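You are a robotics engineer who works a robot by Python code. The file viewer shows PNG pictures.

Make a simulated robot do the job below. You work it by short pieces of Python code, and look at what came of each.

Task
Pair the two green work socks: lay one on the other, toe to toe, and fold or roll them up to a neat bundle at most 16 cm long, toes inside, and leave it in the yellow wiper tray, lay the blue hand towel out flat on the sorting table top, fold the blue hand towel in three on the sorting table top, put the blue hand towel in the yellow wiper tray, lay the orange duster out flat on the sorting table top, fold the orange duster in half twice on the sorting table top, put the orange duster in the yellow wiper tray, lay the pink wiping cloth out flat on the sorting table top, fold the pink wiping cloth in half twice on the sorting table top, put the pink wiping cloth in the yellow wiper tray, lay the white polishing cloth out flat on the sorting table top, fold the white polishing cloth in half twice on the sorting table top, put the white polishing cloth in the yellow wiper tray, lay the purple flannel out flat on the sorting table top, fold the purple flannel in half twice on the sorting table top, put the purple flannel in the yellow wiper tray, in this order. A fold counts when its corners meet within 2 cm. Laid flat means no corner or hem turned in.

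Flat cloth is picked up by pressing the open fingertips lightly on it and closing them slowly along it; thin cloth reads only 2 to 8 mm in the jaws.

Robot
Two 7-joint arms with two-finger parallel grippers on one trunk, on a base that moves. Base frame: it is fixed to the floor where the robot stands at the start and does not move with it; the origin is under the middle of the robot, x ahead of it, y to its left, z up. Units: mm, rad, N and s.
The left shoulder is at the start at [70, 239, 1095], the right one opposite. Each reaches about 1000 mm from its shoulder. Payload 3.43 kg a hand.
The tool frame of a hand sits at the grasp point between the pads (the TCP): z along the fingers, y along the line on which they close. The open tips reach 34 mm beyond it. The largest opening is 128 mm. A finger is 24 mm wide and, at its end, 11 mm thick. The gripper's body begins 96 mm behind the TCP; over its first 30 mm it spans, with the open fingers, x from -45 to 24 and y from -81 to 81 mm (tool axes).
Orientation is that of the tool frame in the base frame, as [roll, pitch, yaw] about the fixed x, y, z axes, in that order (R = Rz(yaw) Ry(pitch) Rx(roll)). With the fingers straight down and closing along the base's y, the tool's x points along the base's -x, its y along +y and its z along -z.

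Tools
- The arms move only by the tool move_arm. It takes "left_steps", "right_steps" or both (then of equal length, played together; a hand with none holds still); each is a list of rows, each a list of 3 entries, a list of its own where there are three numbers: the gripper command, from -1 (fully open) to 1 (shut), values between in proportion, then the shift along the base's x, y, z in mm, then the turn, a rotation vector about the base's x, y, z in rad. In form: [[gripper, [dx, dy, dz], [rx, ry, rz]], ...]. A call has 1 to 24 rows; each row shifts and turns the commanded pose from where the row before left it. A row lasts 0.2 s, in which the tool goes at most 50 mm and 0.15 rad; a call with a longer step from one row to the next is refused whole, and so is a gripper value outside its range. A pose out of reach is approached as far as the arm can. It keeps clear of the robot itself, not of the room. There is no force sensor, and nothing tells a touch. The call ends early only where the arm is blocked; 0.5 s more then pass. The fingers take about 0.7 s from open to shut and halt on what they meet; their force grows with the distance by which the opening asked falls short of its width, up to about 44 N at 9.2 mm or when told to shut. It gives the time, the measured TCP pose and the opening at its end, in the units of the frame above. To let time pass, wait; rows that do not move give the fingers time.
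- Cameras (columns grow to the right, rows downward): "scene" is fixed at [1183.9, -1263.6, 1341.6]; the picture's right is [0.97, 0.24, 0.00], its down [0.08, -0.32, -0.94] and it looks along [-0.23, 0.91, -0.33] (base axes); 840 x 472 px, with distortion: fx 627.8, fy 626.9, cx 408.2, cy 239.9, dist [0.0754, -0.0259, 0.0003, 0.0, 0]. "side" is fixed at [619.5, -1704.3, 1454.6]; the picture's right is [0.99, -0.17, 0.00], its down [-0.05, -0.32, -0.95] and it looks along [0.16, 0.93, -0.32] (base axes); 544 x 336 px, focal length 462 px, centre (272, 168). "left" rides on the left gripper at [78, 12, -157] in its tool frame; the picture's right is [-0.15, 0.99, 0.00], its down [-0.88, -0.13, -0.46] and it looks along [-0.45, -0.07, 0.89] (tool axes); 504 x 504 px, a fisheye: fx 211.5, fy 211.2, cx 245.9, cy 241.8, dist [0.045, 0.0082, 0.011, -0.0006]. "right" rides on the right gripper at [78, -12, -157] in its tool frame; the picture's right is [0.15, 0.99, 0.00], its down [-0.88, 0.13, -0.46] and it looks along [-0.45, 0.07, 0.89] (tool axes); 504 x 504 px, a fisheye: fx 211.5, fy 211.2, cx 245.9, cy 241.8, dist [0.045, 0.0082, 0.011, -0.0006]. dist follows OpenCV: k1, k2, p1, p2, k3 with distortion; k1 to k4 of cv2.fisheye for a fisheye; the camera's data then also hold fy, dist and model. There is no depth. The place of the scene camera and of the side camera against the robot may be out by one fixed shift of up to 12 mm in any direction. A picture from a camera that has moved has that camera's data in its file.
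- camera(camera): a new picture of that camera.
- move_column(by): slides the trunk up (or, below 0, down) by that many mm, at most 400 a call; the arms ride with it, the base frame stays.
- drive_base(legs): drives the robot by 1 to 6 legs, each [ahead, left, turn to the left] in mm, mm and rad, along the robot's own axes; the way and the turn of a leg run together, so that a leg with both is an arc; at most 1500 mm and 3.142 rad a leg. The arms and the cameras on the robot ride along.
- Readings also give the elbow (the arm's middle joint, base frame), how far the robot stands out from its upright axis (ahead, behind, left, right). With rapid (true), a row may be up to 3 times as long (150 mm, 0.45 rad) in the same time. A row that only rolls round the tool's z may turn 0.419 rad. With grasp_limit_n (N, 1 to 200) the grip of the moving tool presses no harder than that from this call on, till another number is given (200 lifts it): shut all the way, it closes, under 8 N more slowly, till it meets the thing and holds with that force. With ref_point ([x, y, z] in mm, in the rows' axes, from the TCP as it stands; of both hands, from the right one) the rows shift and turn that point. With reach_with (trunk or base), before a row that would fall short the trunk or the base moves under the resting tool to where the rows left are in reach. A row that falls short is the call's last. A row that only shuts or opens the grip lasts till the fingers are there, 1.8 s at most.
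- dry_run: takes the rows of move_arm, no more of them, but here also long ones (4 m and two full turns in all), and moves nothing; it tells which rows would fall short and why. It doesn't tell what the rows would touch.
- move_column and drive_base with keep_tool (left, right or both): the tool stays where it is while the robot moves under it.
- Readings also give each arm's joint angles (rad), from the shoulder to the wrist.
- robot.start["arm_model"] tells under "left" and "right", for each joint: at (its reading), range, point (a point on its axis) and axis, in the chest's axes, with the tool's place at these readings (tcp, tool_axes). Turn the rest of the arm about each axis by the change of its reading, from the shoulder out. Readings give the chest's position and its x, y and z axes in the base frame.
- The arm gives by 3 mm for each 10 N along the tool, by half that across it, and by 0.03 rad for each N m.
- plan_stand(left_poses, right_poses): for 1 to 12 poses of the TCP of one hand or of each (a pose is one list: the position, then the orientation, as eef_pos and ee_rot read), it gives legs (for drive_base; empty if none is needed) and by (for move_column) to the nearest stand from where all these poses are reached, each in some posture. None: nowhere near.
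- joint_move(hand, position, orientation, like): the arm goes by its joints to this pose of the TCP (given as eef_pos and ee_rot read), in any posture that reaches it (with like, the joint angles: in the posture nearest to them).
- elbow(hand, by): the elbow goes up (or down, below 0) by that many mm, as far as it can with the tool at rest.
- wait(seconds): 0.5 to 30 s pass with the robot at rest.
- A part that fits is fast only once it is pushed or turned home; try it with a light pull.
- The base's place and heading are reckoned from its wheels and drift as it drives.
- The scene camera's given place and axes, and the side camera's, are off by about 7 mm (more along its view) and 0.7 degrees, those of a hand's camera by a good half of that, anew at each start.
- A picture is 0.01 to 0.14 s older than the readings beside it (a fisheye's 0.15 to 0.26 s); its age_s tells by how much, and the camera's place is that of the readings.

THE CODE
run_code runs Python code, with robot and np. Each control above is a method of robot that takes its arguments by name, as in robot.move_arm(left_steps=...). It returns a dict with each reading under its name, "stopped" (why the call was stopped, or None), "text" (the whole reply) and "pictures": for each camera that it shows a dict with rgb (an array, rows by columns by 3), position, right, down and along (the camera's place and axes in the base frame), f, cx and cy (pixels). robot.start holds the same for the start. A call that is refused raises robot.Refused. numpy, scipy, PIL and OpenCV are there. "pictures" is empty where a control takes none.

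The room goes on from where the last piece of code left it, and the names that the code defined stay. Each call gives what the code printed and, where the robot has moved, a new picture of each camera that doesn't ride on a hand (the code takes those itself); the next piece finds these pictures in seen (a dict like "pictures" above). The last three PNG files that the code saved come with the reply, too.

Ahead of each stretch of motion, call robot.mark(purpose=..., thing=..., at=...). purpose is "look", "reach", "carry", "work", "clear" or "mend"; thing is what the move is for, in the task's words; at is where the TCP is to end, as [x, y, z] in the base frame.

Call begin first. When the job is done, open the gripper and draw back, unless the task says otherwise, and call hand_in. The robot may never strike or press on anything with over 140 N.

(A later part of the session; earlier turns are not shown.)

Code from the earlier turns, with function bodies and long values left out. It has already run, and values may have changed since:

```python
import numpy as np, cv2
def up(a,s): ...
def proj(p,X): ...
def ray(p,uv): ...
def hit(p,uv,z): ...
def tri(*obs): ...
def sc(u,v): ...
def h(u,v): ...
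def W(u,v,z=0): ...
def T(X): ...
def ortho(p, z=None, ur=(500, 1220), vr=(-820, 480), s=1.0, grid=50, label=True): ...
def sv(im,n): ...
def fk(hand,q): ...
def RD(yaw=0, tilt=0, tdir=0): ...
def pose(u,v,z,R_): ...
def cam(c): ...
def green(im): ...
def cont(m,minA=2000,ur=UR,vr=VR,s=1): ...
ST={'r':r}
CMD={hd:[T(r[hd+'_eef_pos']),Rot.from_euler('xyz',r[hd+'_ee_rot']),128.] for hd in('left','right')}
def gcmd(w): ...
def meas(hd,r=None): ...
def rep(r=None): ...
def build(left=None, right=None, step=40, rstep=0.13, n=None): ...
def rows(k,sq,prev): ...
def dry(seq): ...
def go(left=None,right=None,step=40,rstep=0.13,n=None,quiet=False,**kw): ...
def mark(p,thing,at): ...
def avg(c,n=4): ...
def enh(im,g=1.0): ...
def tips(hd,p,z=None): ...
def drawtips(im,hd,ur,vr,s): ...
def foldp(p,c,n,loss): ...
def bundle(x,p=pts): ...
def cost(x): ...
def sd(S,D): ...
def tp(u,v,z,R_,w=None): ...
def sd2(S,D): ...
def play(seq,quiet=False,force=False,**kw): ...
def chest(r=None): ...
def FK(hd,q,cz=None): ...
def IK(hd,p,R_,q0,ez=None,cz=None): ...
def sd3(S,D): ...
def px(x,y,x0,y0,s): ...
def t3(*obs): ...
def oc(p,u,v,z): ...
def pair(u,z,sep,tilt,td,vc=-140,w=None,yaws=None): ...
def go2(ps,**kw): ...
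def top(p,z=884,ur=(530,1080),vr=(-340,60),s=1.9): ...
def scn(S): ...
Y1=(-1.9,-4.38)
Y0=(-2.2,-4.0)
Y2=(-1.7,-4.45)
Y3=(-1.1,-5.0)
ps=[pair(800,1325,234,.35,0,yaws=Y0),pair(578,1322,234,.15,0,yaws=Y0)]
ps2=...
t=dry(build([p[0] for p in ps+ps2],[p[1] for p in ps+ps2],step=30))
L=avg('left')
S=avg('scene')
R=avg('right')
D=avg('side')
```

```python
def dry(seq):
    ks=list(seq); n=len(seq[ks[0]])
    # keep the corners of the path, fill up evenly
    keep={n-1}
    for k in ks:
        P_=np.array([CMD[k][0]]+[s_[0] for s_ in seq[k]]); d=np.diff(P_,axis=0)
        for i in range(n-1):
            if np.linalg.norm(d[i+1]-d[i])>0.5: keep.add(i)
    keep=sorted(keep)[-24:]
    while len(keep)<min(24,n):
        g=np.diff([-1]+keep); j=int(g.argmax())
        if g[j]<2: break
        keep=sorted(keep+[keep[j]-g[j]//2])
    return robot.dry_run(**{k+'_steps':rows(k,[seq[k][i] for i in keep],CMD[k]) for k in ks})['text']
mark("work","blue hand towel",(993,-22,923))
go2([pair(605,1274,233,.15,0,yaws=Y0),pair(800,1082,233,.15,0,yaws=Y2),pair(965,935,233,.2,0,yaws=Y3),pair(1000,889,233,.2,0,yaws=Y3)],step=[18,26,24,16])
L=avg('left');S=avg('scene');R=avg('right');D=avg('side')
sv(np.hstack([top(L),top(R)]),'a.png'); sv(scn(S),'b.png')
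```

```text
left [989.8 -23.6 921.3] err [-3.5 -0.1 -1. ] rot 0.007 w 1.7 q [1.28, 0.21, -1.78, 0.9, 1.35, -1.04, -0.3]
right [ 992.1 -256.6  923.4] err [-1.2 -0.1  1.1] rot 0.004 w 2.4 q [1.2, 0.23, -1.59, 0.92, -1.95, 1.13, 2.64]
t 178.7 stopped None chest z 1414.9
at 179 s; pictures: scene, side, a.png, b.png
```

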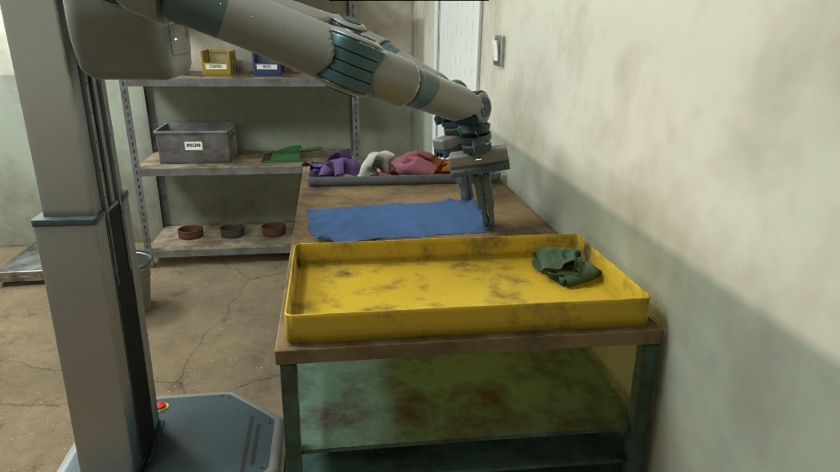

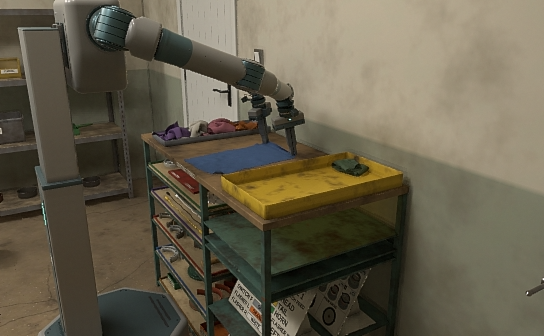

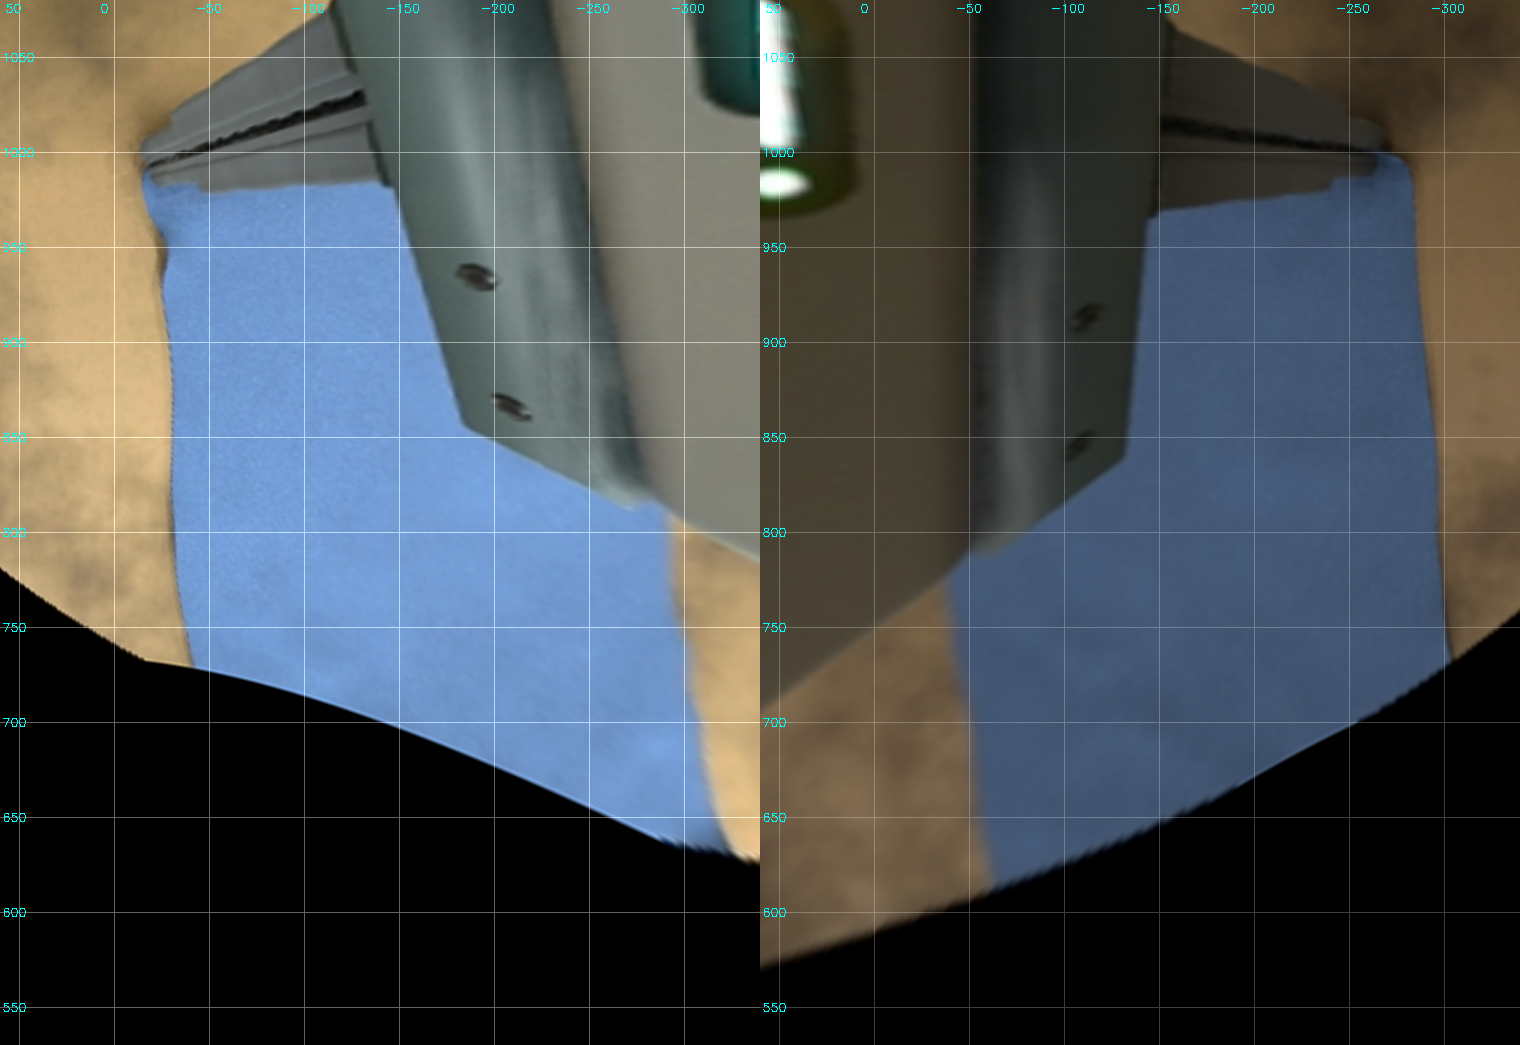

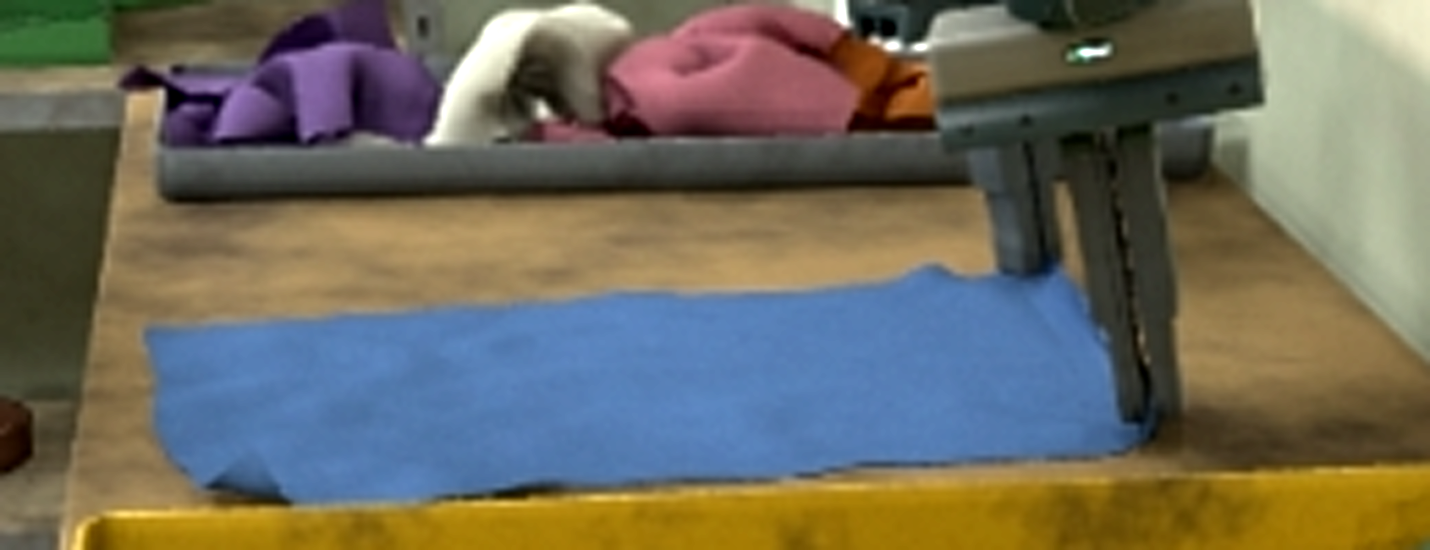

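```python
mark("clear","blue hand towel",(880,0,1120))
go2([pair(1006,886.5,240,.2,0,w=20,yaws=Y3),pair(1036,886,284,.2,0,yaws=Y3),pair(1036,930,284,.2,0,yaws=Y3)],step=[10,12,25],n=[2,0,0],quiet=True)
go([((860,0,1110),RD(-.5),36)],[((840,-290,1110),RD(-4.0),36)],step=35)
L=avg('left');S=avg('scene');R=avg('right');D=avg('side')
sv(np.hstack([top(L,vr=(-370,30)),top(R,vr=(-370,30))]),'a.png'); sv(scn(S),'b.png')
```

```text
left [ 858.4   -1.2 1109. ] err [-1.6 -1.2 -1. ] rot 0.006 w 35.4 q [1.56, 0.5, -1.73, 1.59, 1.56, -1.4, 0.59]
right [ 836.3 -291.2 1109.7] err [-3.7 -1.2 -0.3] rot 0.005 w 35.9 q [1.48, 0.57, -1.61, 1.69, -1.66, 1.5, 1.99]
t 185.4 stopped None chest z 1414.2
at 185 s; pictures: scene, side, a.png, b.png
```

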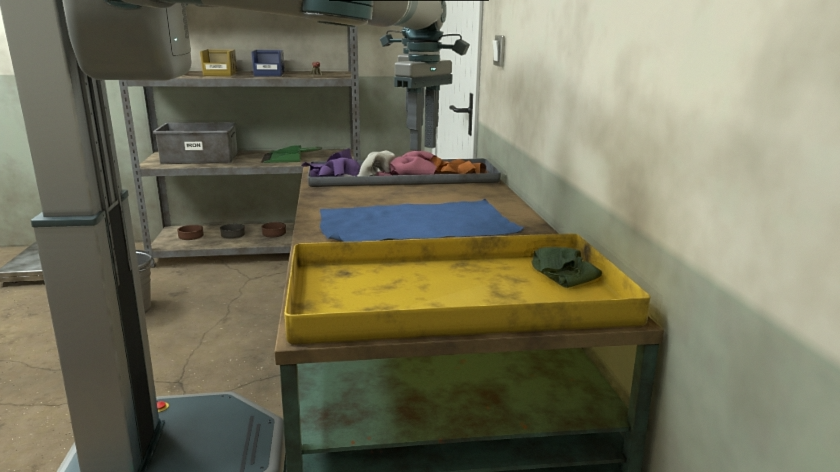

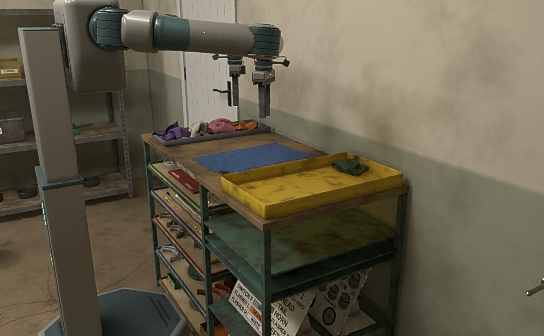

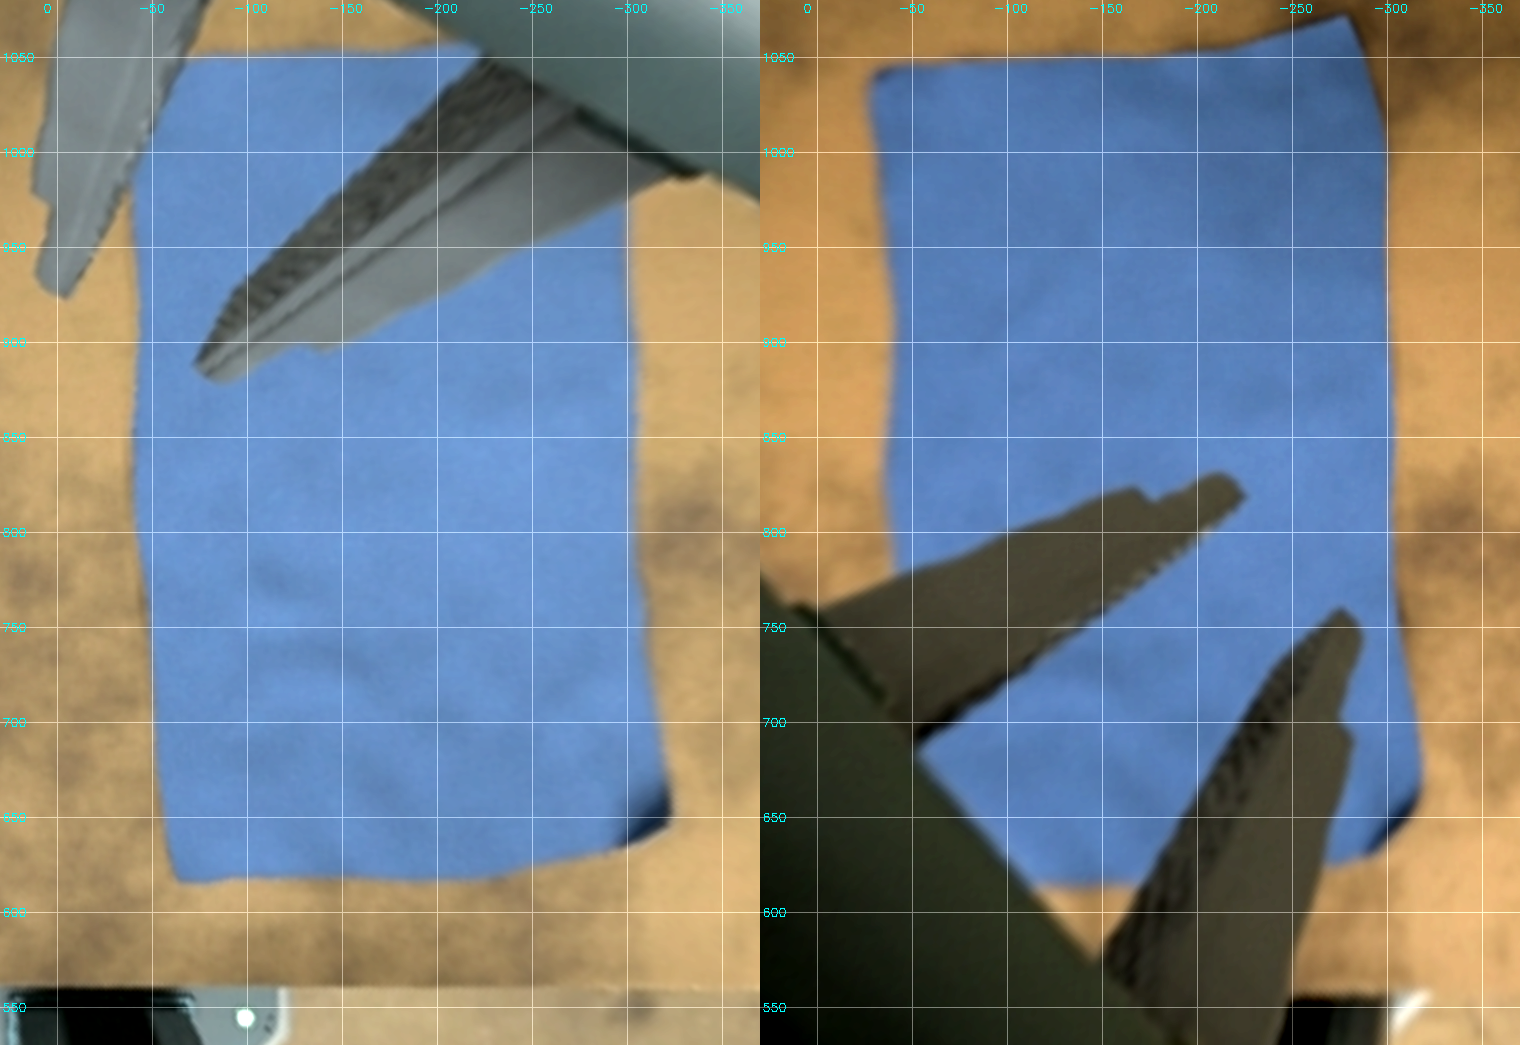

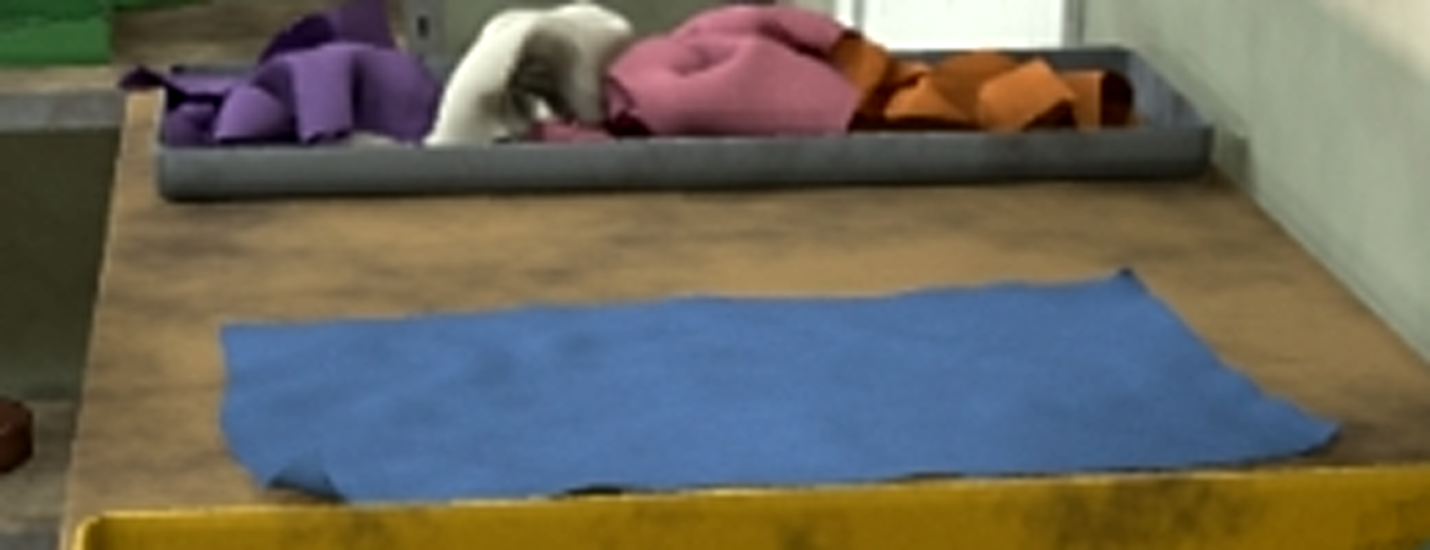

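```python
mark("reach","blue hand towel",(665,-285,1060))
go([((640,-20,1040),RD(-2.3),36)],step=35,rstep=.145)
q=np.array(ST['r']['right_joint angles'])
Rr=RD(2.34)
qq,e,pts=IK('right',np.array([700,-330,1090.]),Rr,np.r_[q[:4],q[4]+np.pi,-q[5],q[6]-np.pi]); print(qq.round(2),e)
try:
    r=robot.joint_move(hand='right',position=[float(x) for x in W(700,-330,1090)],orientation=[float(x) for x in Rr.as_euler('xyz')],like=[float(x) for x in qq])
    ST['r']=r; print(r['text']); CMD['right'][0]=np.array([700,-330,1090.]); CMD['right'][1]=Rr; rep()
except robot.Refused as ex: print('refused',ex)
```

```text
left [ 639.6  -22.3 1039.2] err [-0.4 -2.3 -0.8] rot 0.010 w 35.4 q [1.49, 0.55, -1.92, 2.25, 1.26, -1.32, -0.55]
right [ 836.9 -291.2 1109.8] err [-3.1 -1.2 -0.2] rot 0.005 w 35.9 q [1.48, 0.56, -1.6, 1.69, -1.66, 1.5, 1.99]
t 188.8 stopped None chest z 1413.6
[ 1.42  0.78 -1.64  2.15  1.38 -1.48 -0.95] 0.000548766978857808
t: 194.2
left_eef_pos: [604.3, 211.0, 1039.3]
left_ee_rot: [-3.135, -0.007, 1.217]
left_gripper_width: 35.4
left_joint angles: [1.496, 0.552, -1.922, 2.248, 1.265, -1.321, -0.552]
left_elbow: [505.7, 517.3, 1375.7]
right_eef_pos: [772.4, -53.4, 1091.0]
right_ee_rot: [-3.141, -0.002, -0.434]
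right_gripper_width: 35.9
right_joint angles: [1.412, 0.778, -1.625, 2.168, 1.377, -1.497, -0.937]
right_elbow: [804.5, -392.1, 1360.3]
trunk travel left (down, up): [-895.0, 45.0]
robot x, y, heading: [248.4, -53.0, 0.371]
stands out: [573.0, 299.0, 515.0, 588.0]
chest position: [251.6, -50.8, 1413.0]
chest axes: [[0.9315, 0.3637, -0.004], [-0.3637, 0.9315, 0.0003], [0.0039, 0.0012, 1.0]]
left [ 639.7  -22.4 1039.3] err [-0.3 -2.4 -0.7] rot 0.011 w 35.4 q [1.5, 0.55, -1.92, 2.25, 1.26, -1.32, -0.55]
right [ 700.5 -329.8 1091. ] err [0.5 0.2 1. ] rot 0.004 w 35.9 q [1.41, 0.78, -1.62, 2.17, 1.38, -1.5, -0.94]
t 194.2 stopped None chest z 1413.0
at 194 s; pictures: scene, side
```

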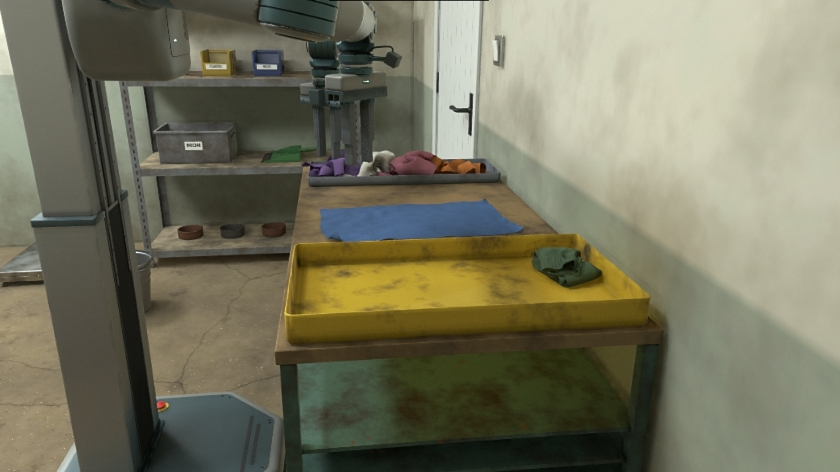

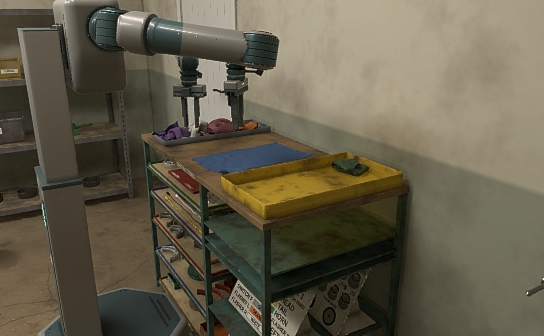

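```python
rep()
L=avg('left');S=avg('scene');R=avg('right');D=avg('side')
sv(np.hstack([top(L,885,(560,1100),(-370,10)),top(R,885,(560,1100),(-370,10))]),'a.png')
sv(np.hstack([enh(ortho(L,885,(580,720),(-140,0),5,grid=20)),enh(ortho(R,885,(580,720),(-370,-230),5,grid=20))]),'b.png')
sv(enh(up(S['rgb'][190:245,440:535],12)),'c.png')
```

```text
left [ 639.7  -22.4 1039.3] err [-0.3 -2.4 -0.7] rot 0.011 w 35.4 q [1.5, 0.55, -1.92, 2.25, 1.26, -1.32, -0.55]
right [ 700.5 -329.8 1091. ] err [0.5 0.2 1. ] rot 0.004 w 35.9 q [1.41, 0.78, -1.62, 2.17, 1.38, -1.5, -0.94]
t 194.2 stopped None chest z 1413.0
at 194 s; pictures: a.png, b.png, c.png
```

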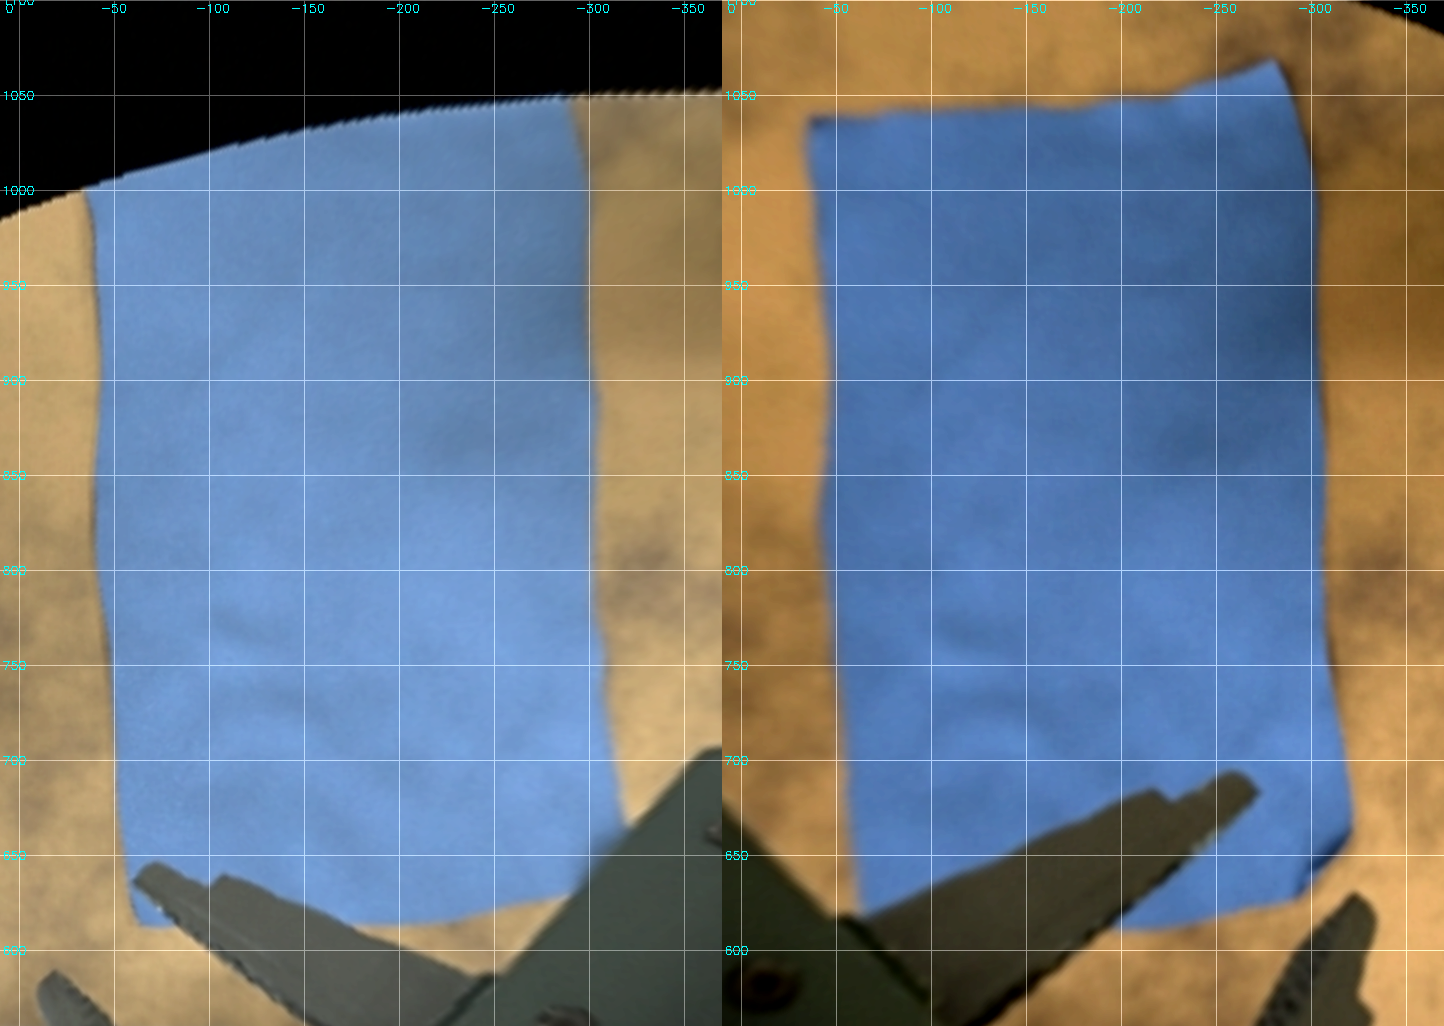

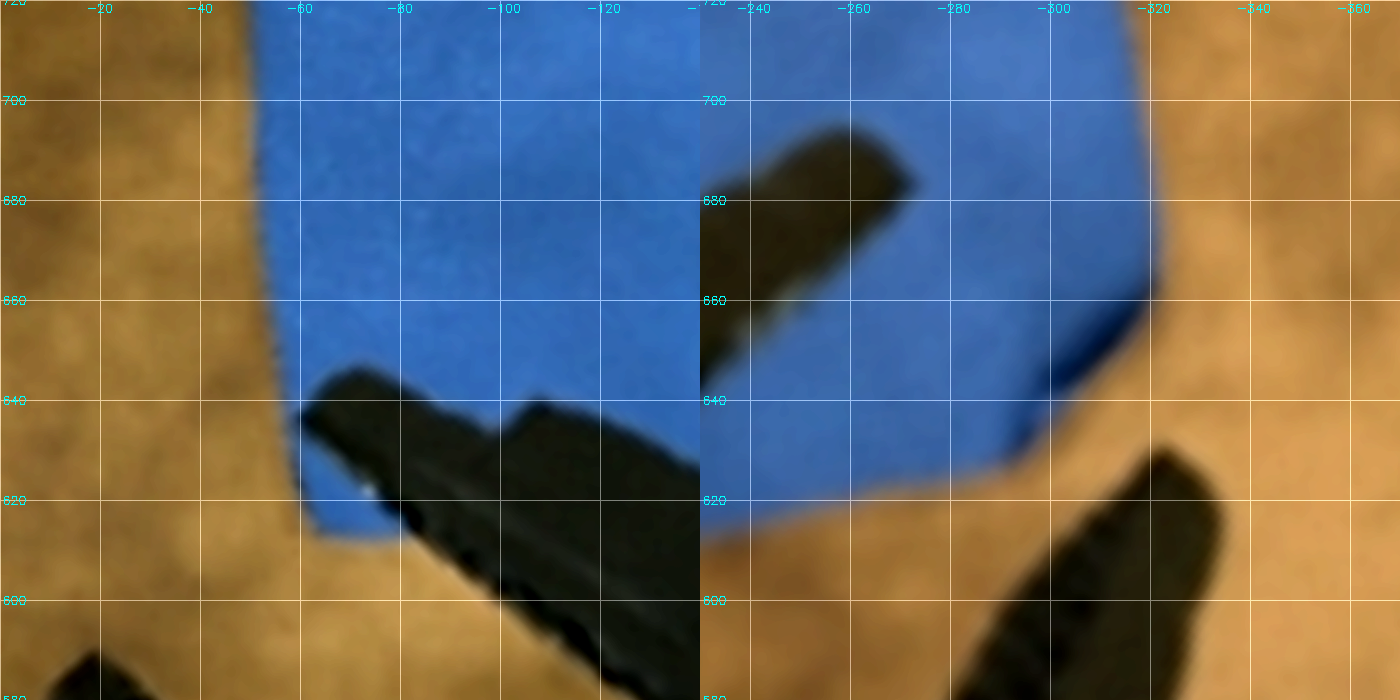

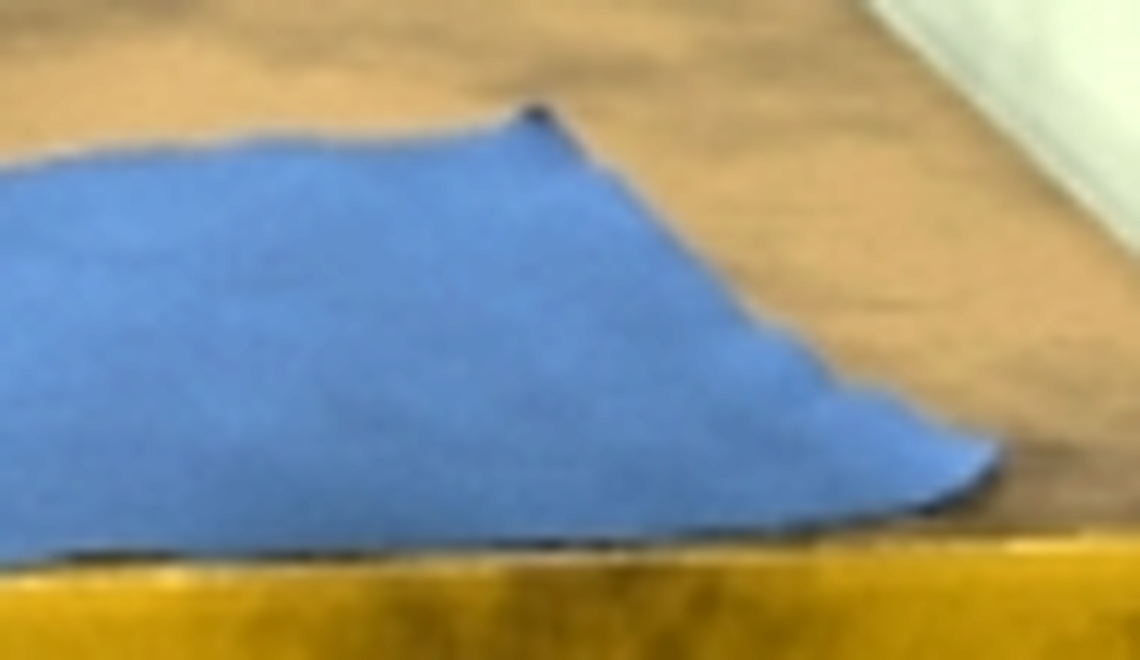

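```python
mark("work","blue hand towel",(652,-303,915))
RL=RD(-2.3,.2)
go([tp(850,-40,990,RD(-2.3,.1),14),tp(1018,-52,925,RL,10)],[((668,-292,975),None,14),((663,-292.5,930),)],step=[35,30],quiet=True)
go(right=[((663,-292.5,915.5),),((651.5,-303.5,915.5),None,46)],step=8,n=[0,5])
L=avg('left');S=avg('scene');R=avg('right')
sv(np.hstack([drawtips(enh(ortho(L,885,(960,1100),(-120,20),5,grid=20)),'left',(960,1100),(-120,20),5),drawtips(enh(ortho(R,885,(580,720),(-370,-230),5,grid=20)),'right',(580,720),(-370,-230),5)]),'b.png')
sv(enh(up(L['rgb'][160:280,185:325],7)),'a.png')
```

```text
left [1010.8  -54.8  956.9] err [-0.4 -2.8 -1.4] rot 0.011 w 10.7 q [1.34, 0.12, -1.81, 0.79, 1.43, -1.07, -1.54]
right [ 652.8 -303.3  917.3] err [1.3 0.2 1.8] rot 0.004 w 46.1 q [1.1, 0.68, -1.77, 2.06, 1.0, -1.33, -0.85]
t 199.7 stopped None chest z 1416.3
at 200 s; pictures: scene, side, b.png, a.png
```

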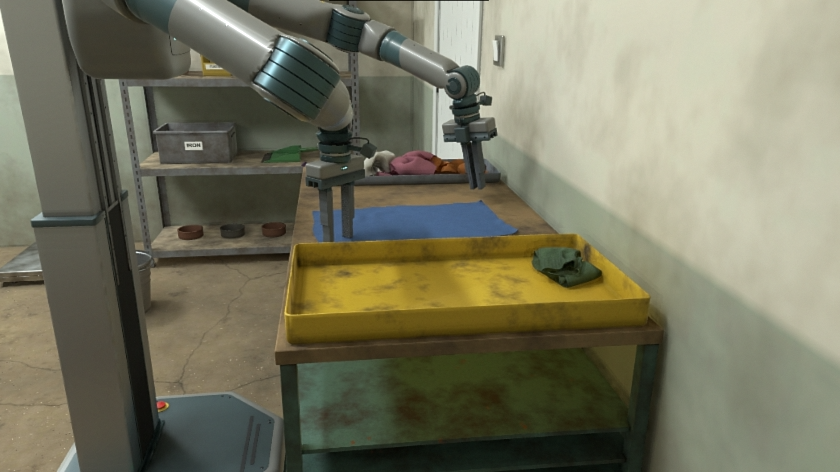

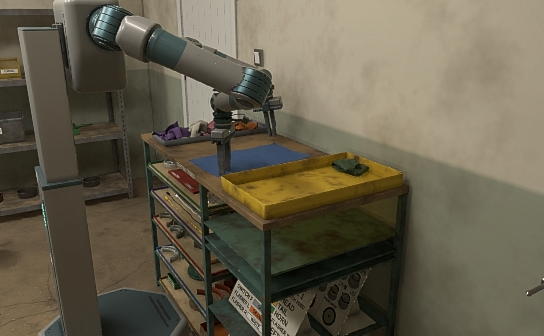

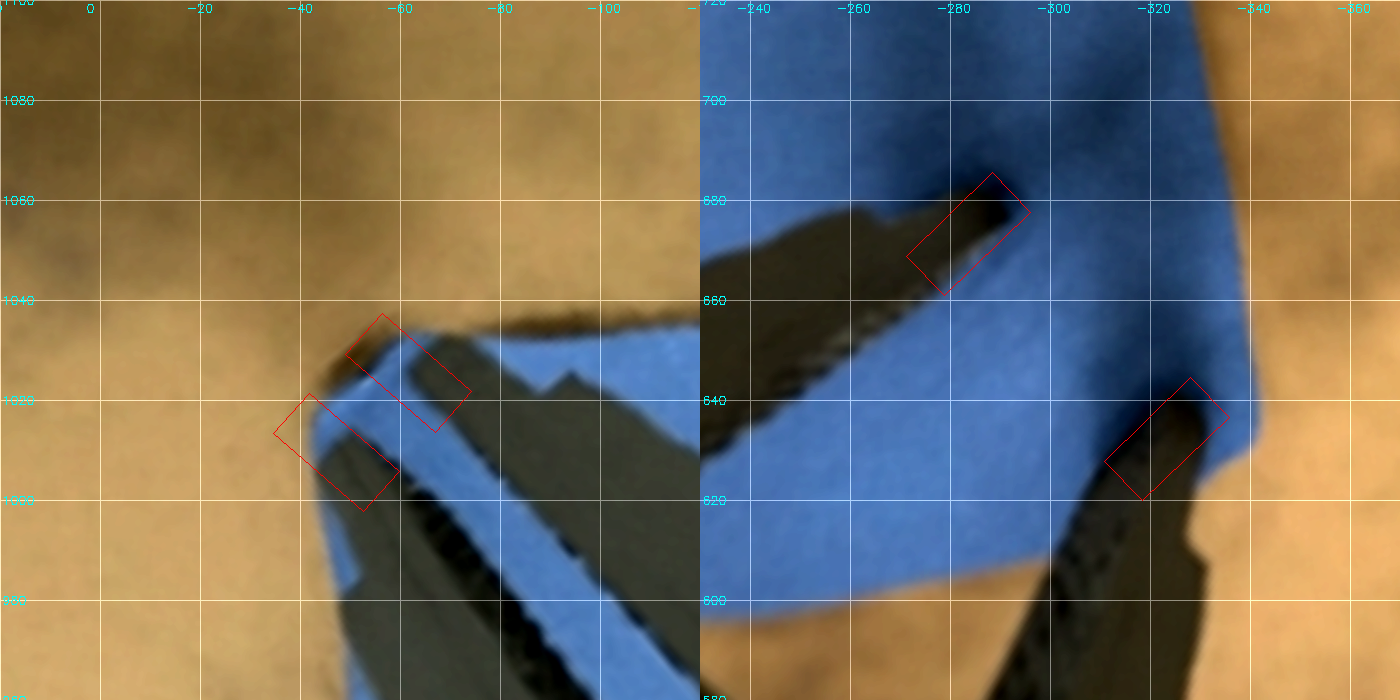

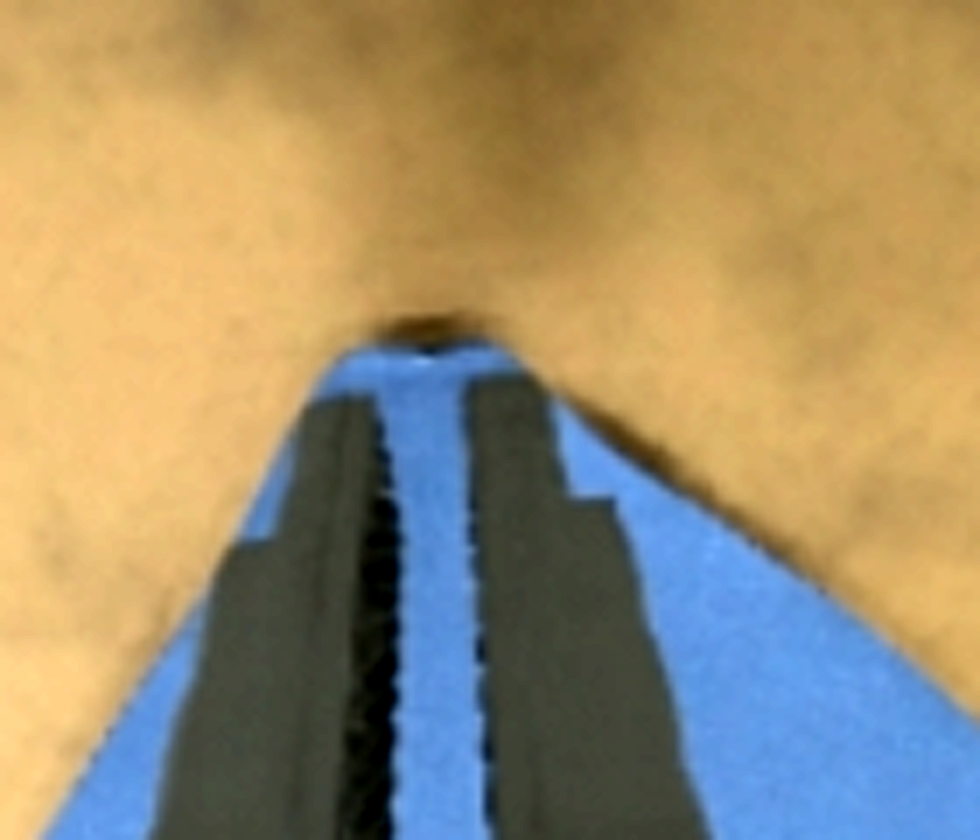

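```python
mark("work","blue hand towel",(1028,-41,917))
go([tp(1009,-62,905,RL,0),tp(1009,-62,891,RL),tp(1033,-41,889,RL),tp(1034,-40,883.5,RL)],step=[12,8,9,5],quiet=True)
mark("clear","blue hand towel",(700,-50,1000))
go([tp(1034,-40,920,RL),((860,-40,1060),RD(-2.3),36)],[((652,-304,950),),((655,-310,1010),None,36)],step=[20,36])
L=avg('left');S=avg('scene');R=avg('right')
sv(np.hstack([top(L,885,(560,1100),(-370,10)),top(R,885,(560,1100),(-370,10))]),'a.png'); sv(scn(S),'b.png')
```

```text
left [ 857.9  -42.4 1058.6] err [-2.1 -2.4 -1.4] rot 0.010 w 36.0 q [1.52, 0.39, -1.82, 1.52, 1.53, -1.31, -1.16]
right [ 654.9 -310.7 1009.5] err [-0.1 -0.7 -0.5] rot 0.006 w 36.2 q [1.24, 0.73, -1.7, 2.21, 1.16, -1.45, -0.82]
t 204.9 stopped None chest z 1417.0
at 205 s; pictures: scene, side, a.png, b.png
```

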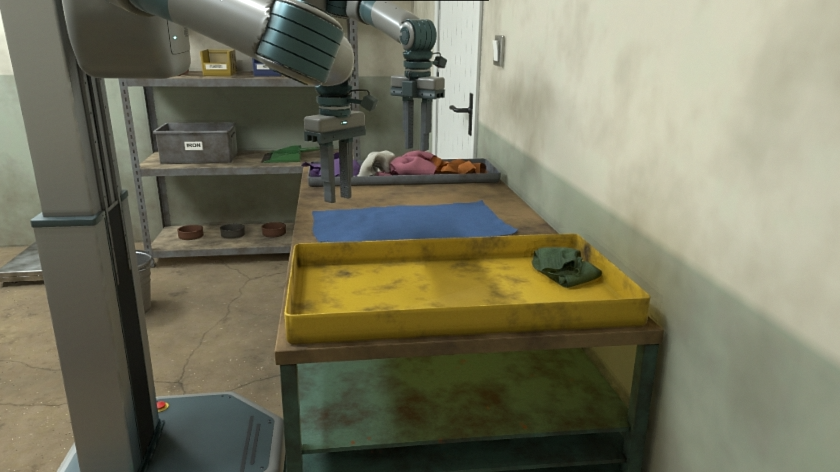

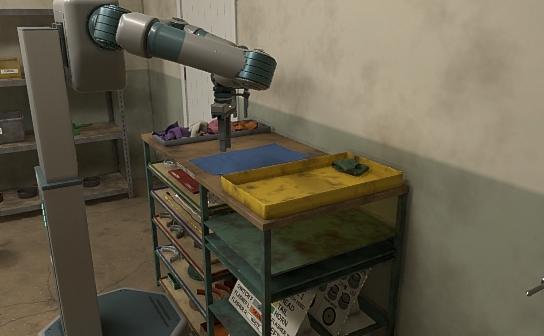

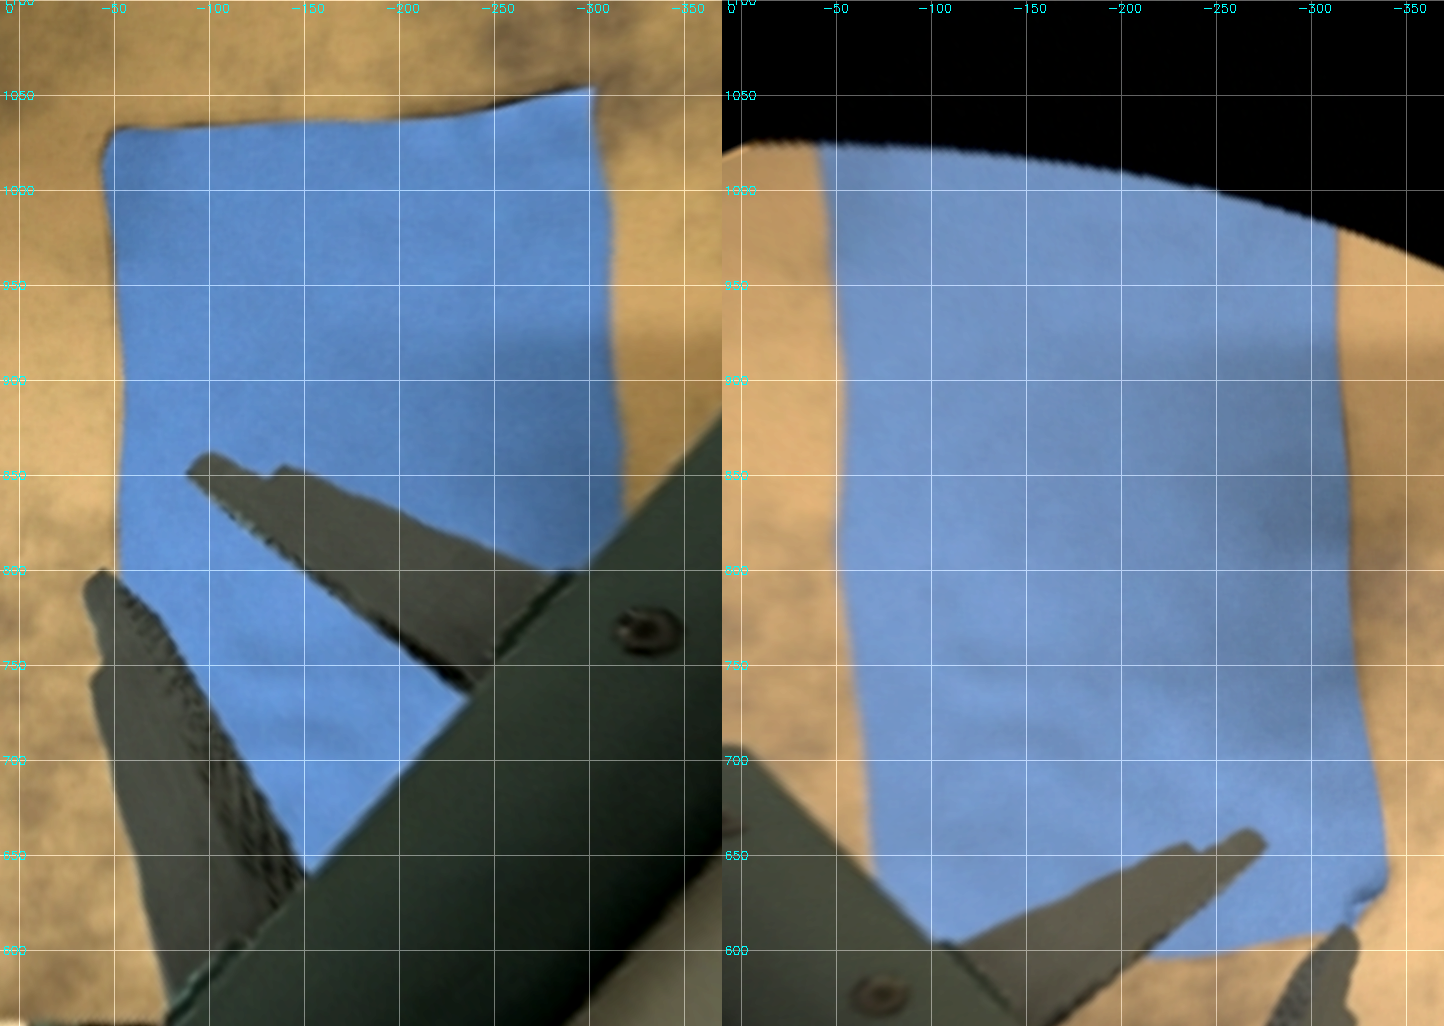

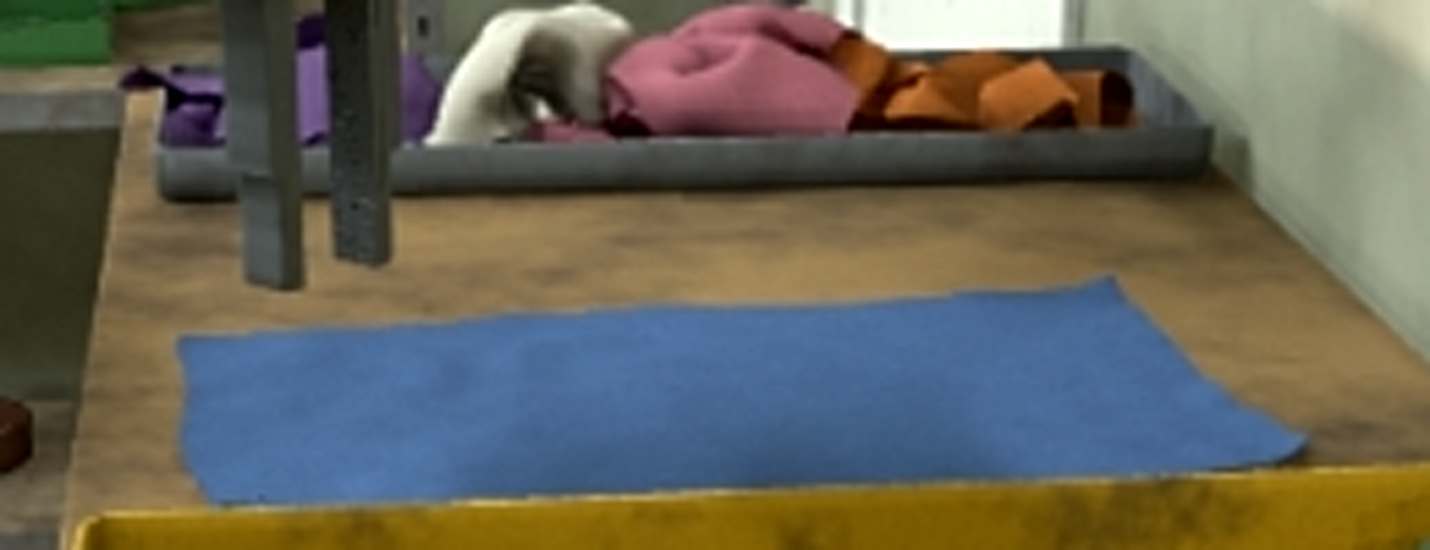

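```python
L=avg('left',8);R=avg('right',8)
sv(np.hstack([enh(ortho(L,885,(980,1080),(-110,-10),7,grid=20)),enh(ortho(R,885,(580,680),(-370,-270),7,grid=20))]),'b.png')
c=proj(R,W(625,-328,885)).astype(int); c2=proj(L,W(1030,-48,885)).astype(int)
sv(np.hstack([enh(up(L['rgb'][c2[1]-25:c2[1]+25,c2[0]-25:c2[0]+25],14)),enh(up(R['rgb'][c[1]-25:c[1]+25,c[0]-25:c[0]+25],14))]),'a.png')
```

```text
at 205 s; pictures: b.png, a.png
```

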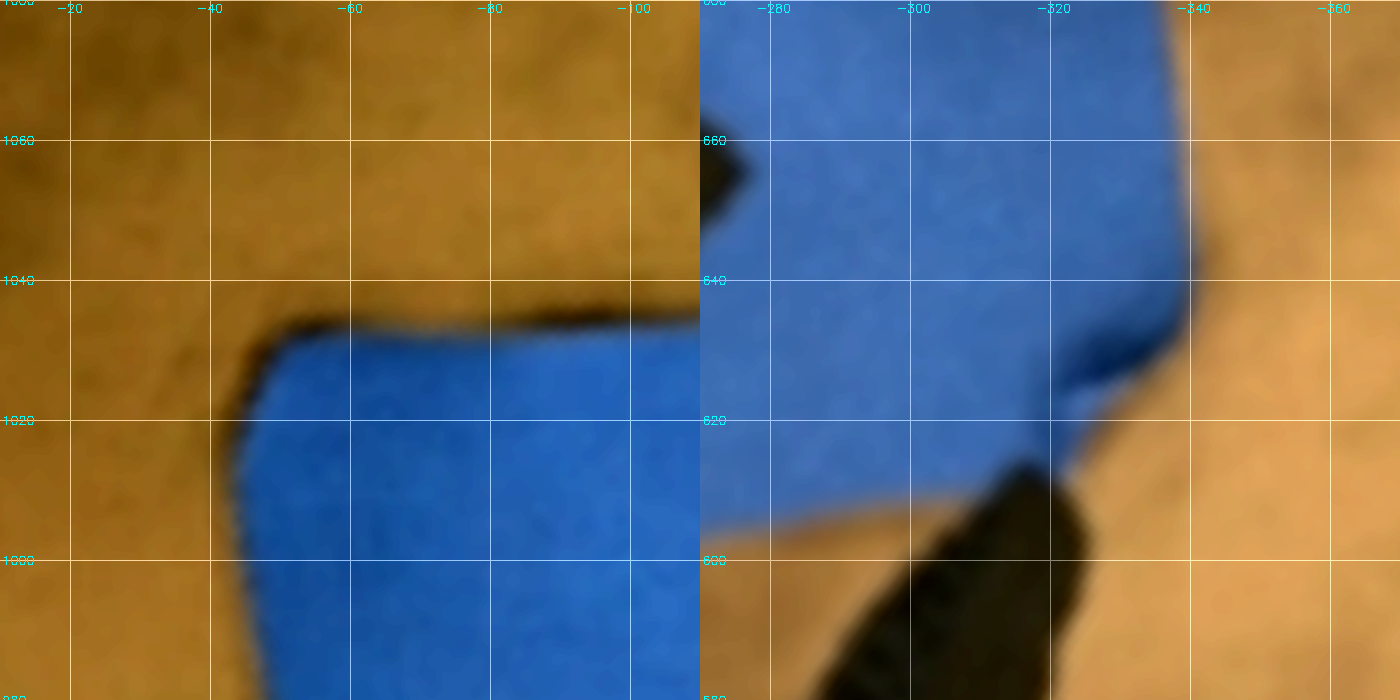

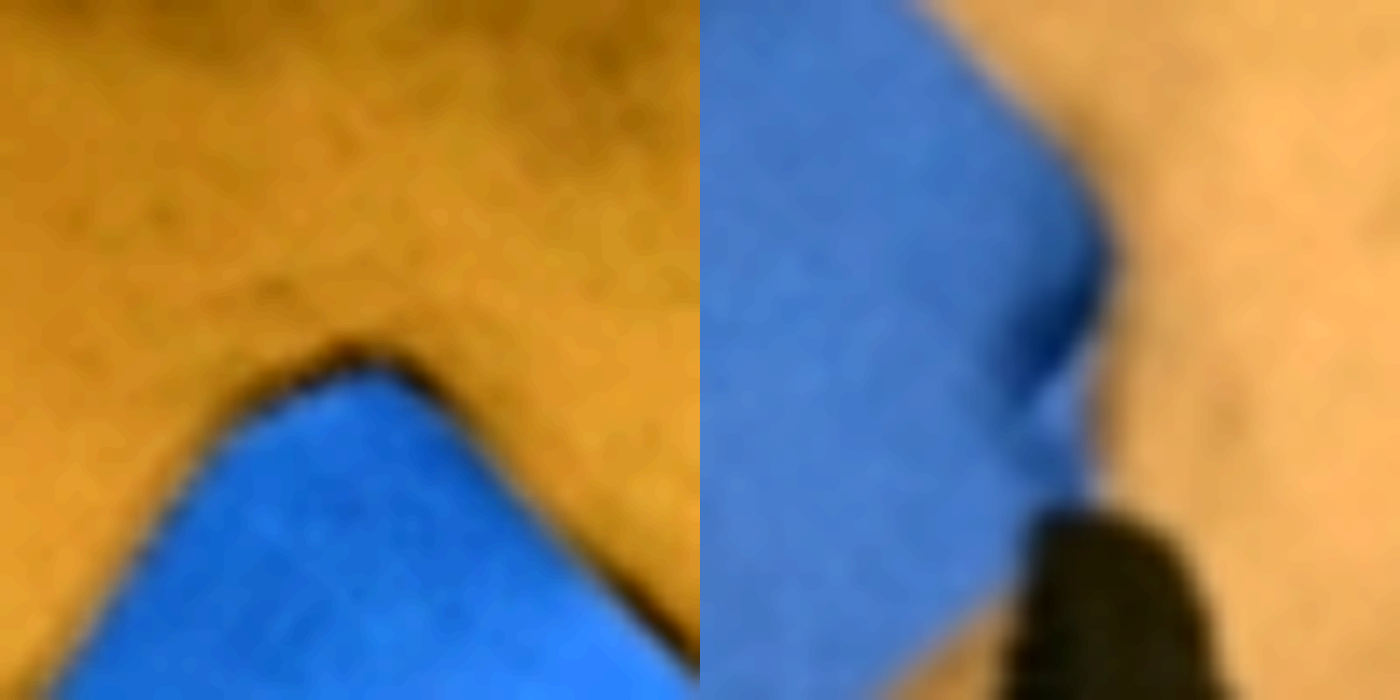

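```python
mark("mend","blue hand towel",(617,-339,915))
go([((740,-55,1030),),((650,-70,1000),)],[((643,-309,950),None,0),((643,-309,921),)],step=[30,20],quiet=True)
go(right=[((617,-339,920.5),),((616,-340,914.5),)],step=[8,6],quiet=True)
mark("clear","blue hand towel",(640,-320,985))
go(right=[((616,-340,940),),((650,-305,985),None,36)],step=20)
L=avg('left');R=avg('right',8);S=avg('scene')
sv(np.hstack([enh(ortho(L,885,(570,690),(-140,-20),6,grid=20)),enh(ortho(R,885,(570,690),(-380,-260),6,grid=20))]),'b.png')
sv(np.hstack([top(L,885,(560,1100),(-370,10)),top(R,885,(560,1100),(-370,10))]),'a.png')
```

```text
left [649.4 -72.  997.7] err [-0.6 -2.  -2.3] rot 0.010 w 36.0 q [1.41, 0.42, -1.93, 2.11, 1.22, -1.3, -0.52]
right [ 650.  -305.4  983.4] err [-0.  -0.4 -1.6] rot 0.005 w 35.6 q [1.2, 0.72, -1.72, 2.19, 1.12, -1.42, -0.81]
t 211.3 stopped None chest z 1413.4
at 211 s; pictures: scene, side, b.png, a.png
```

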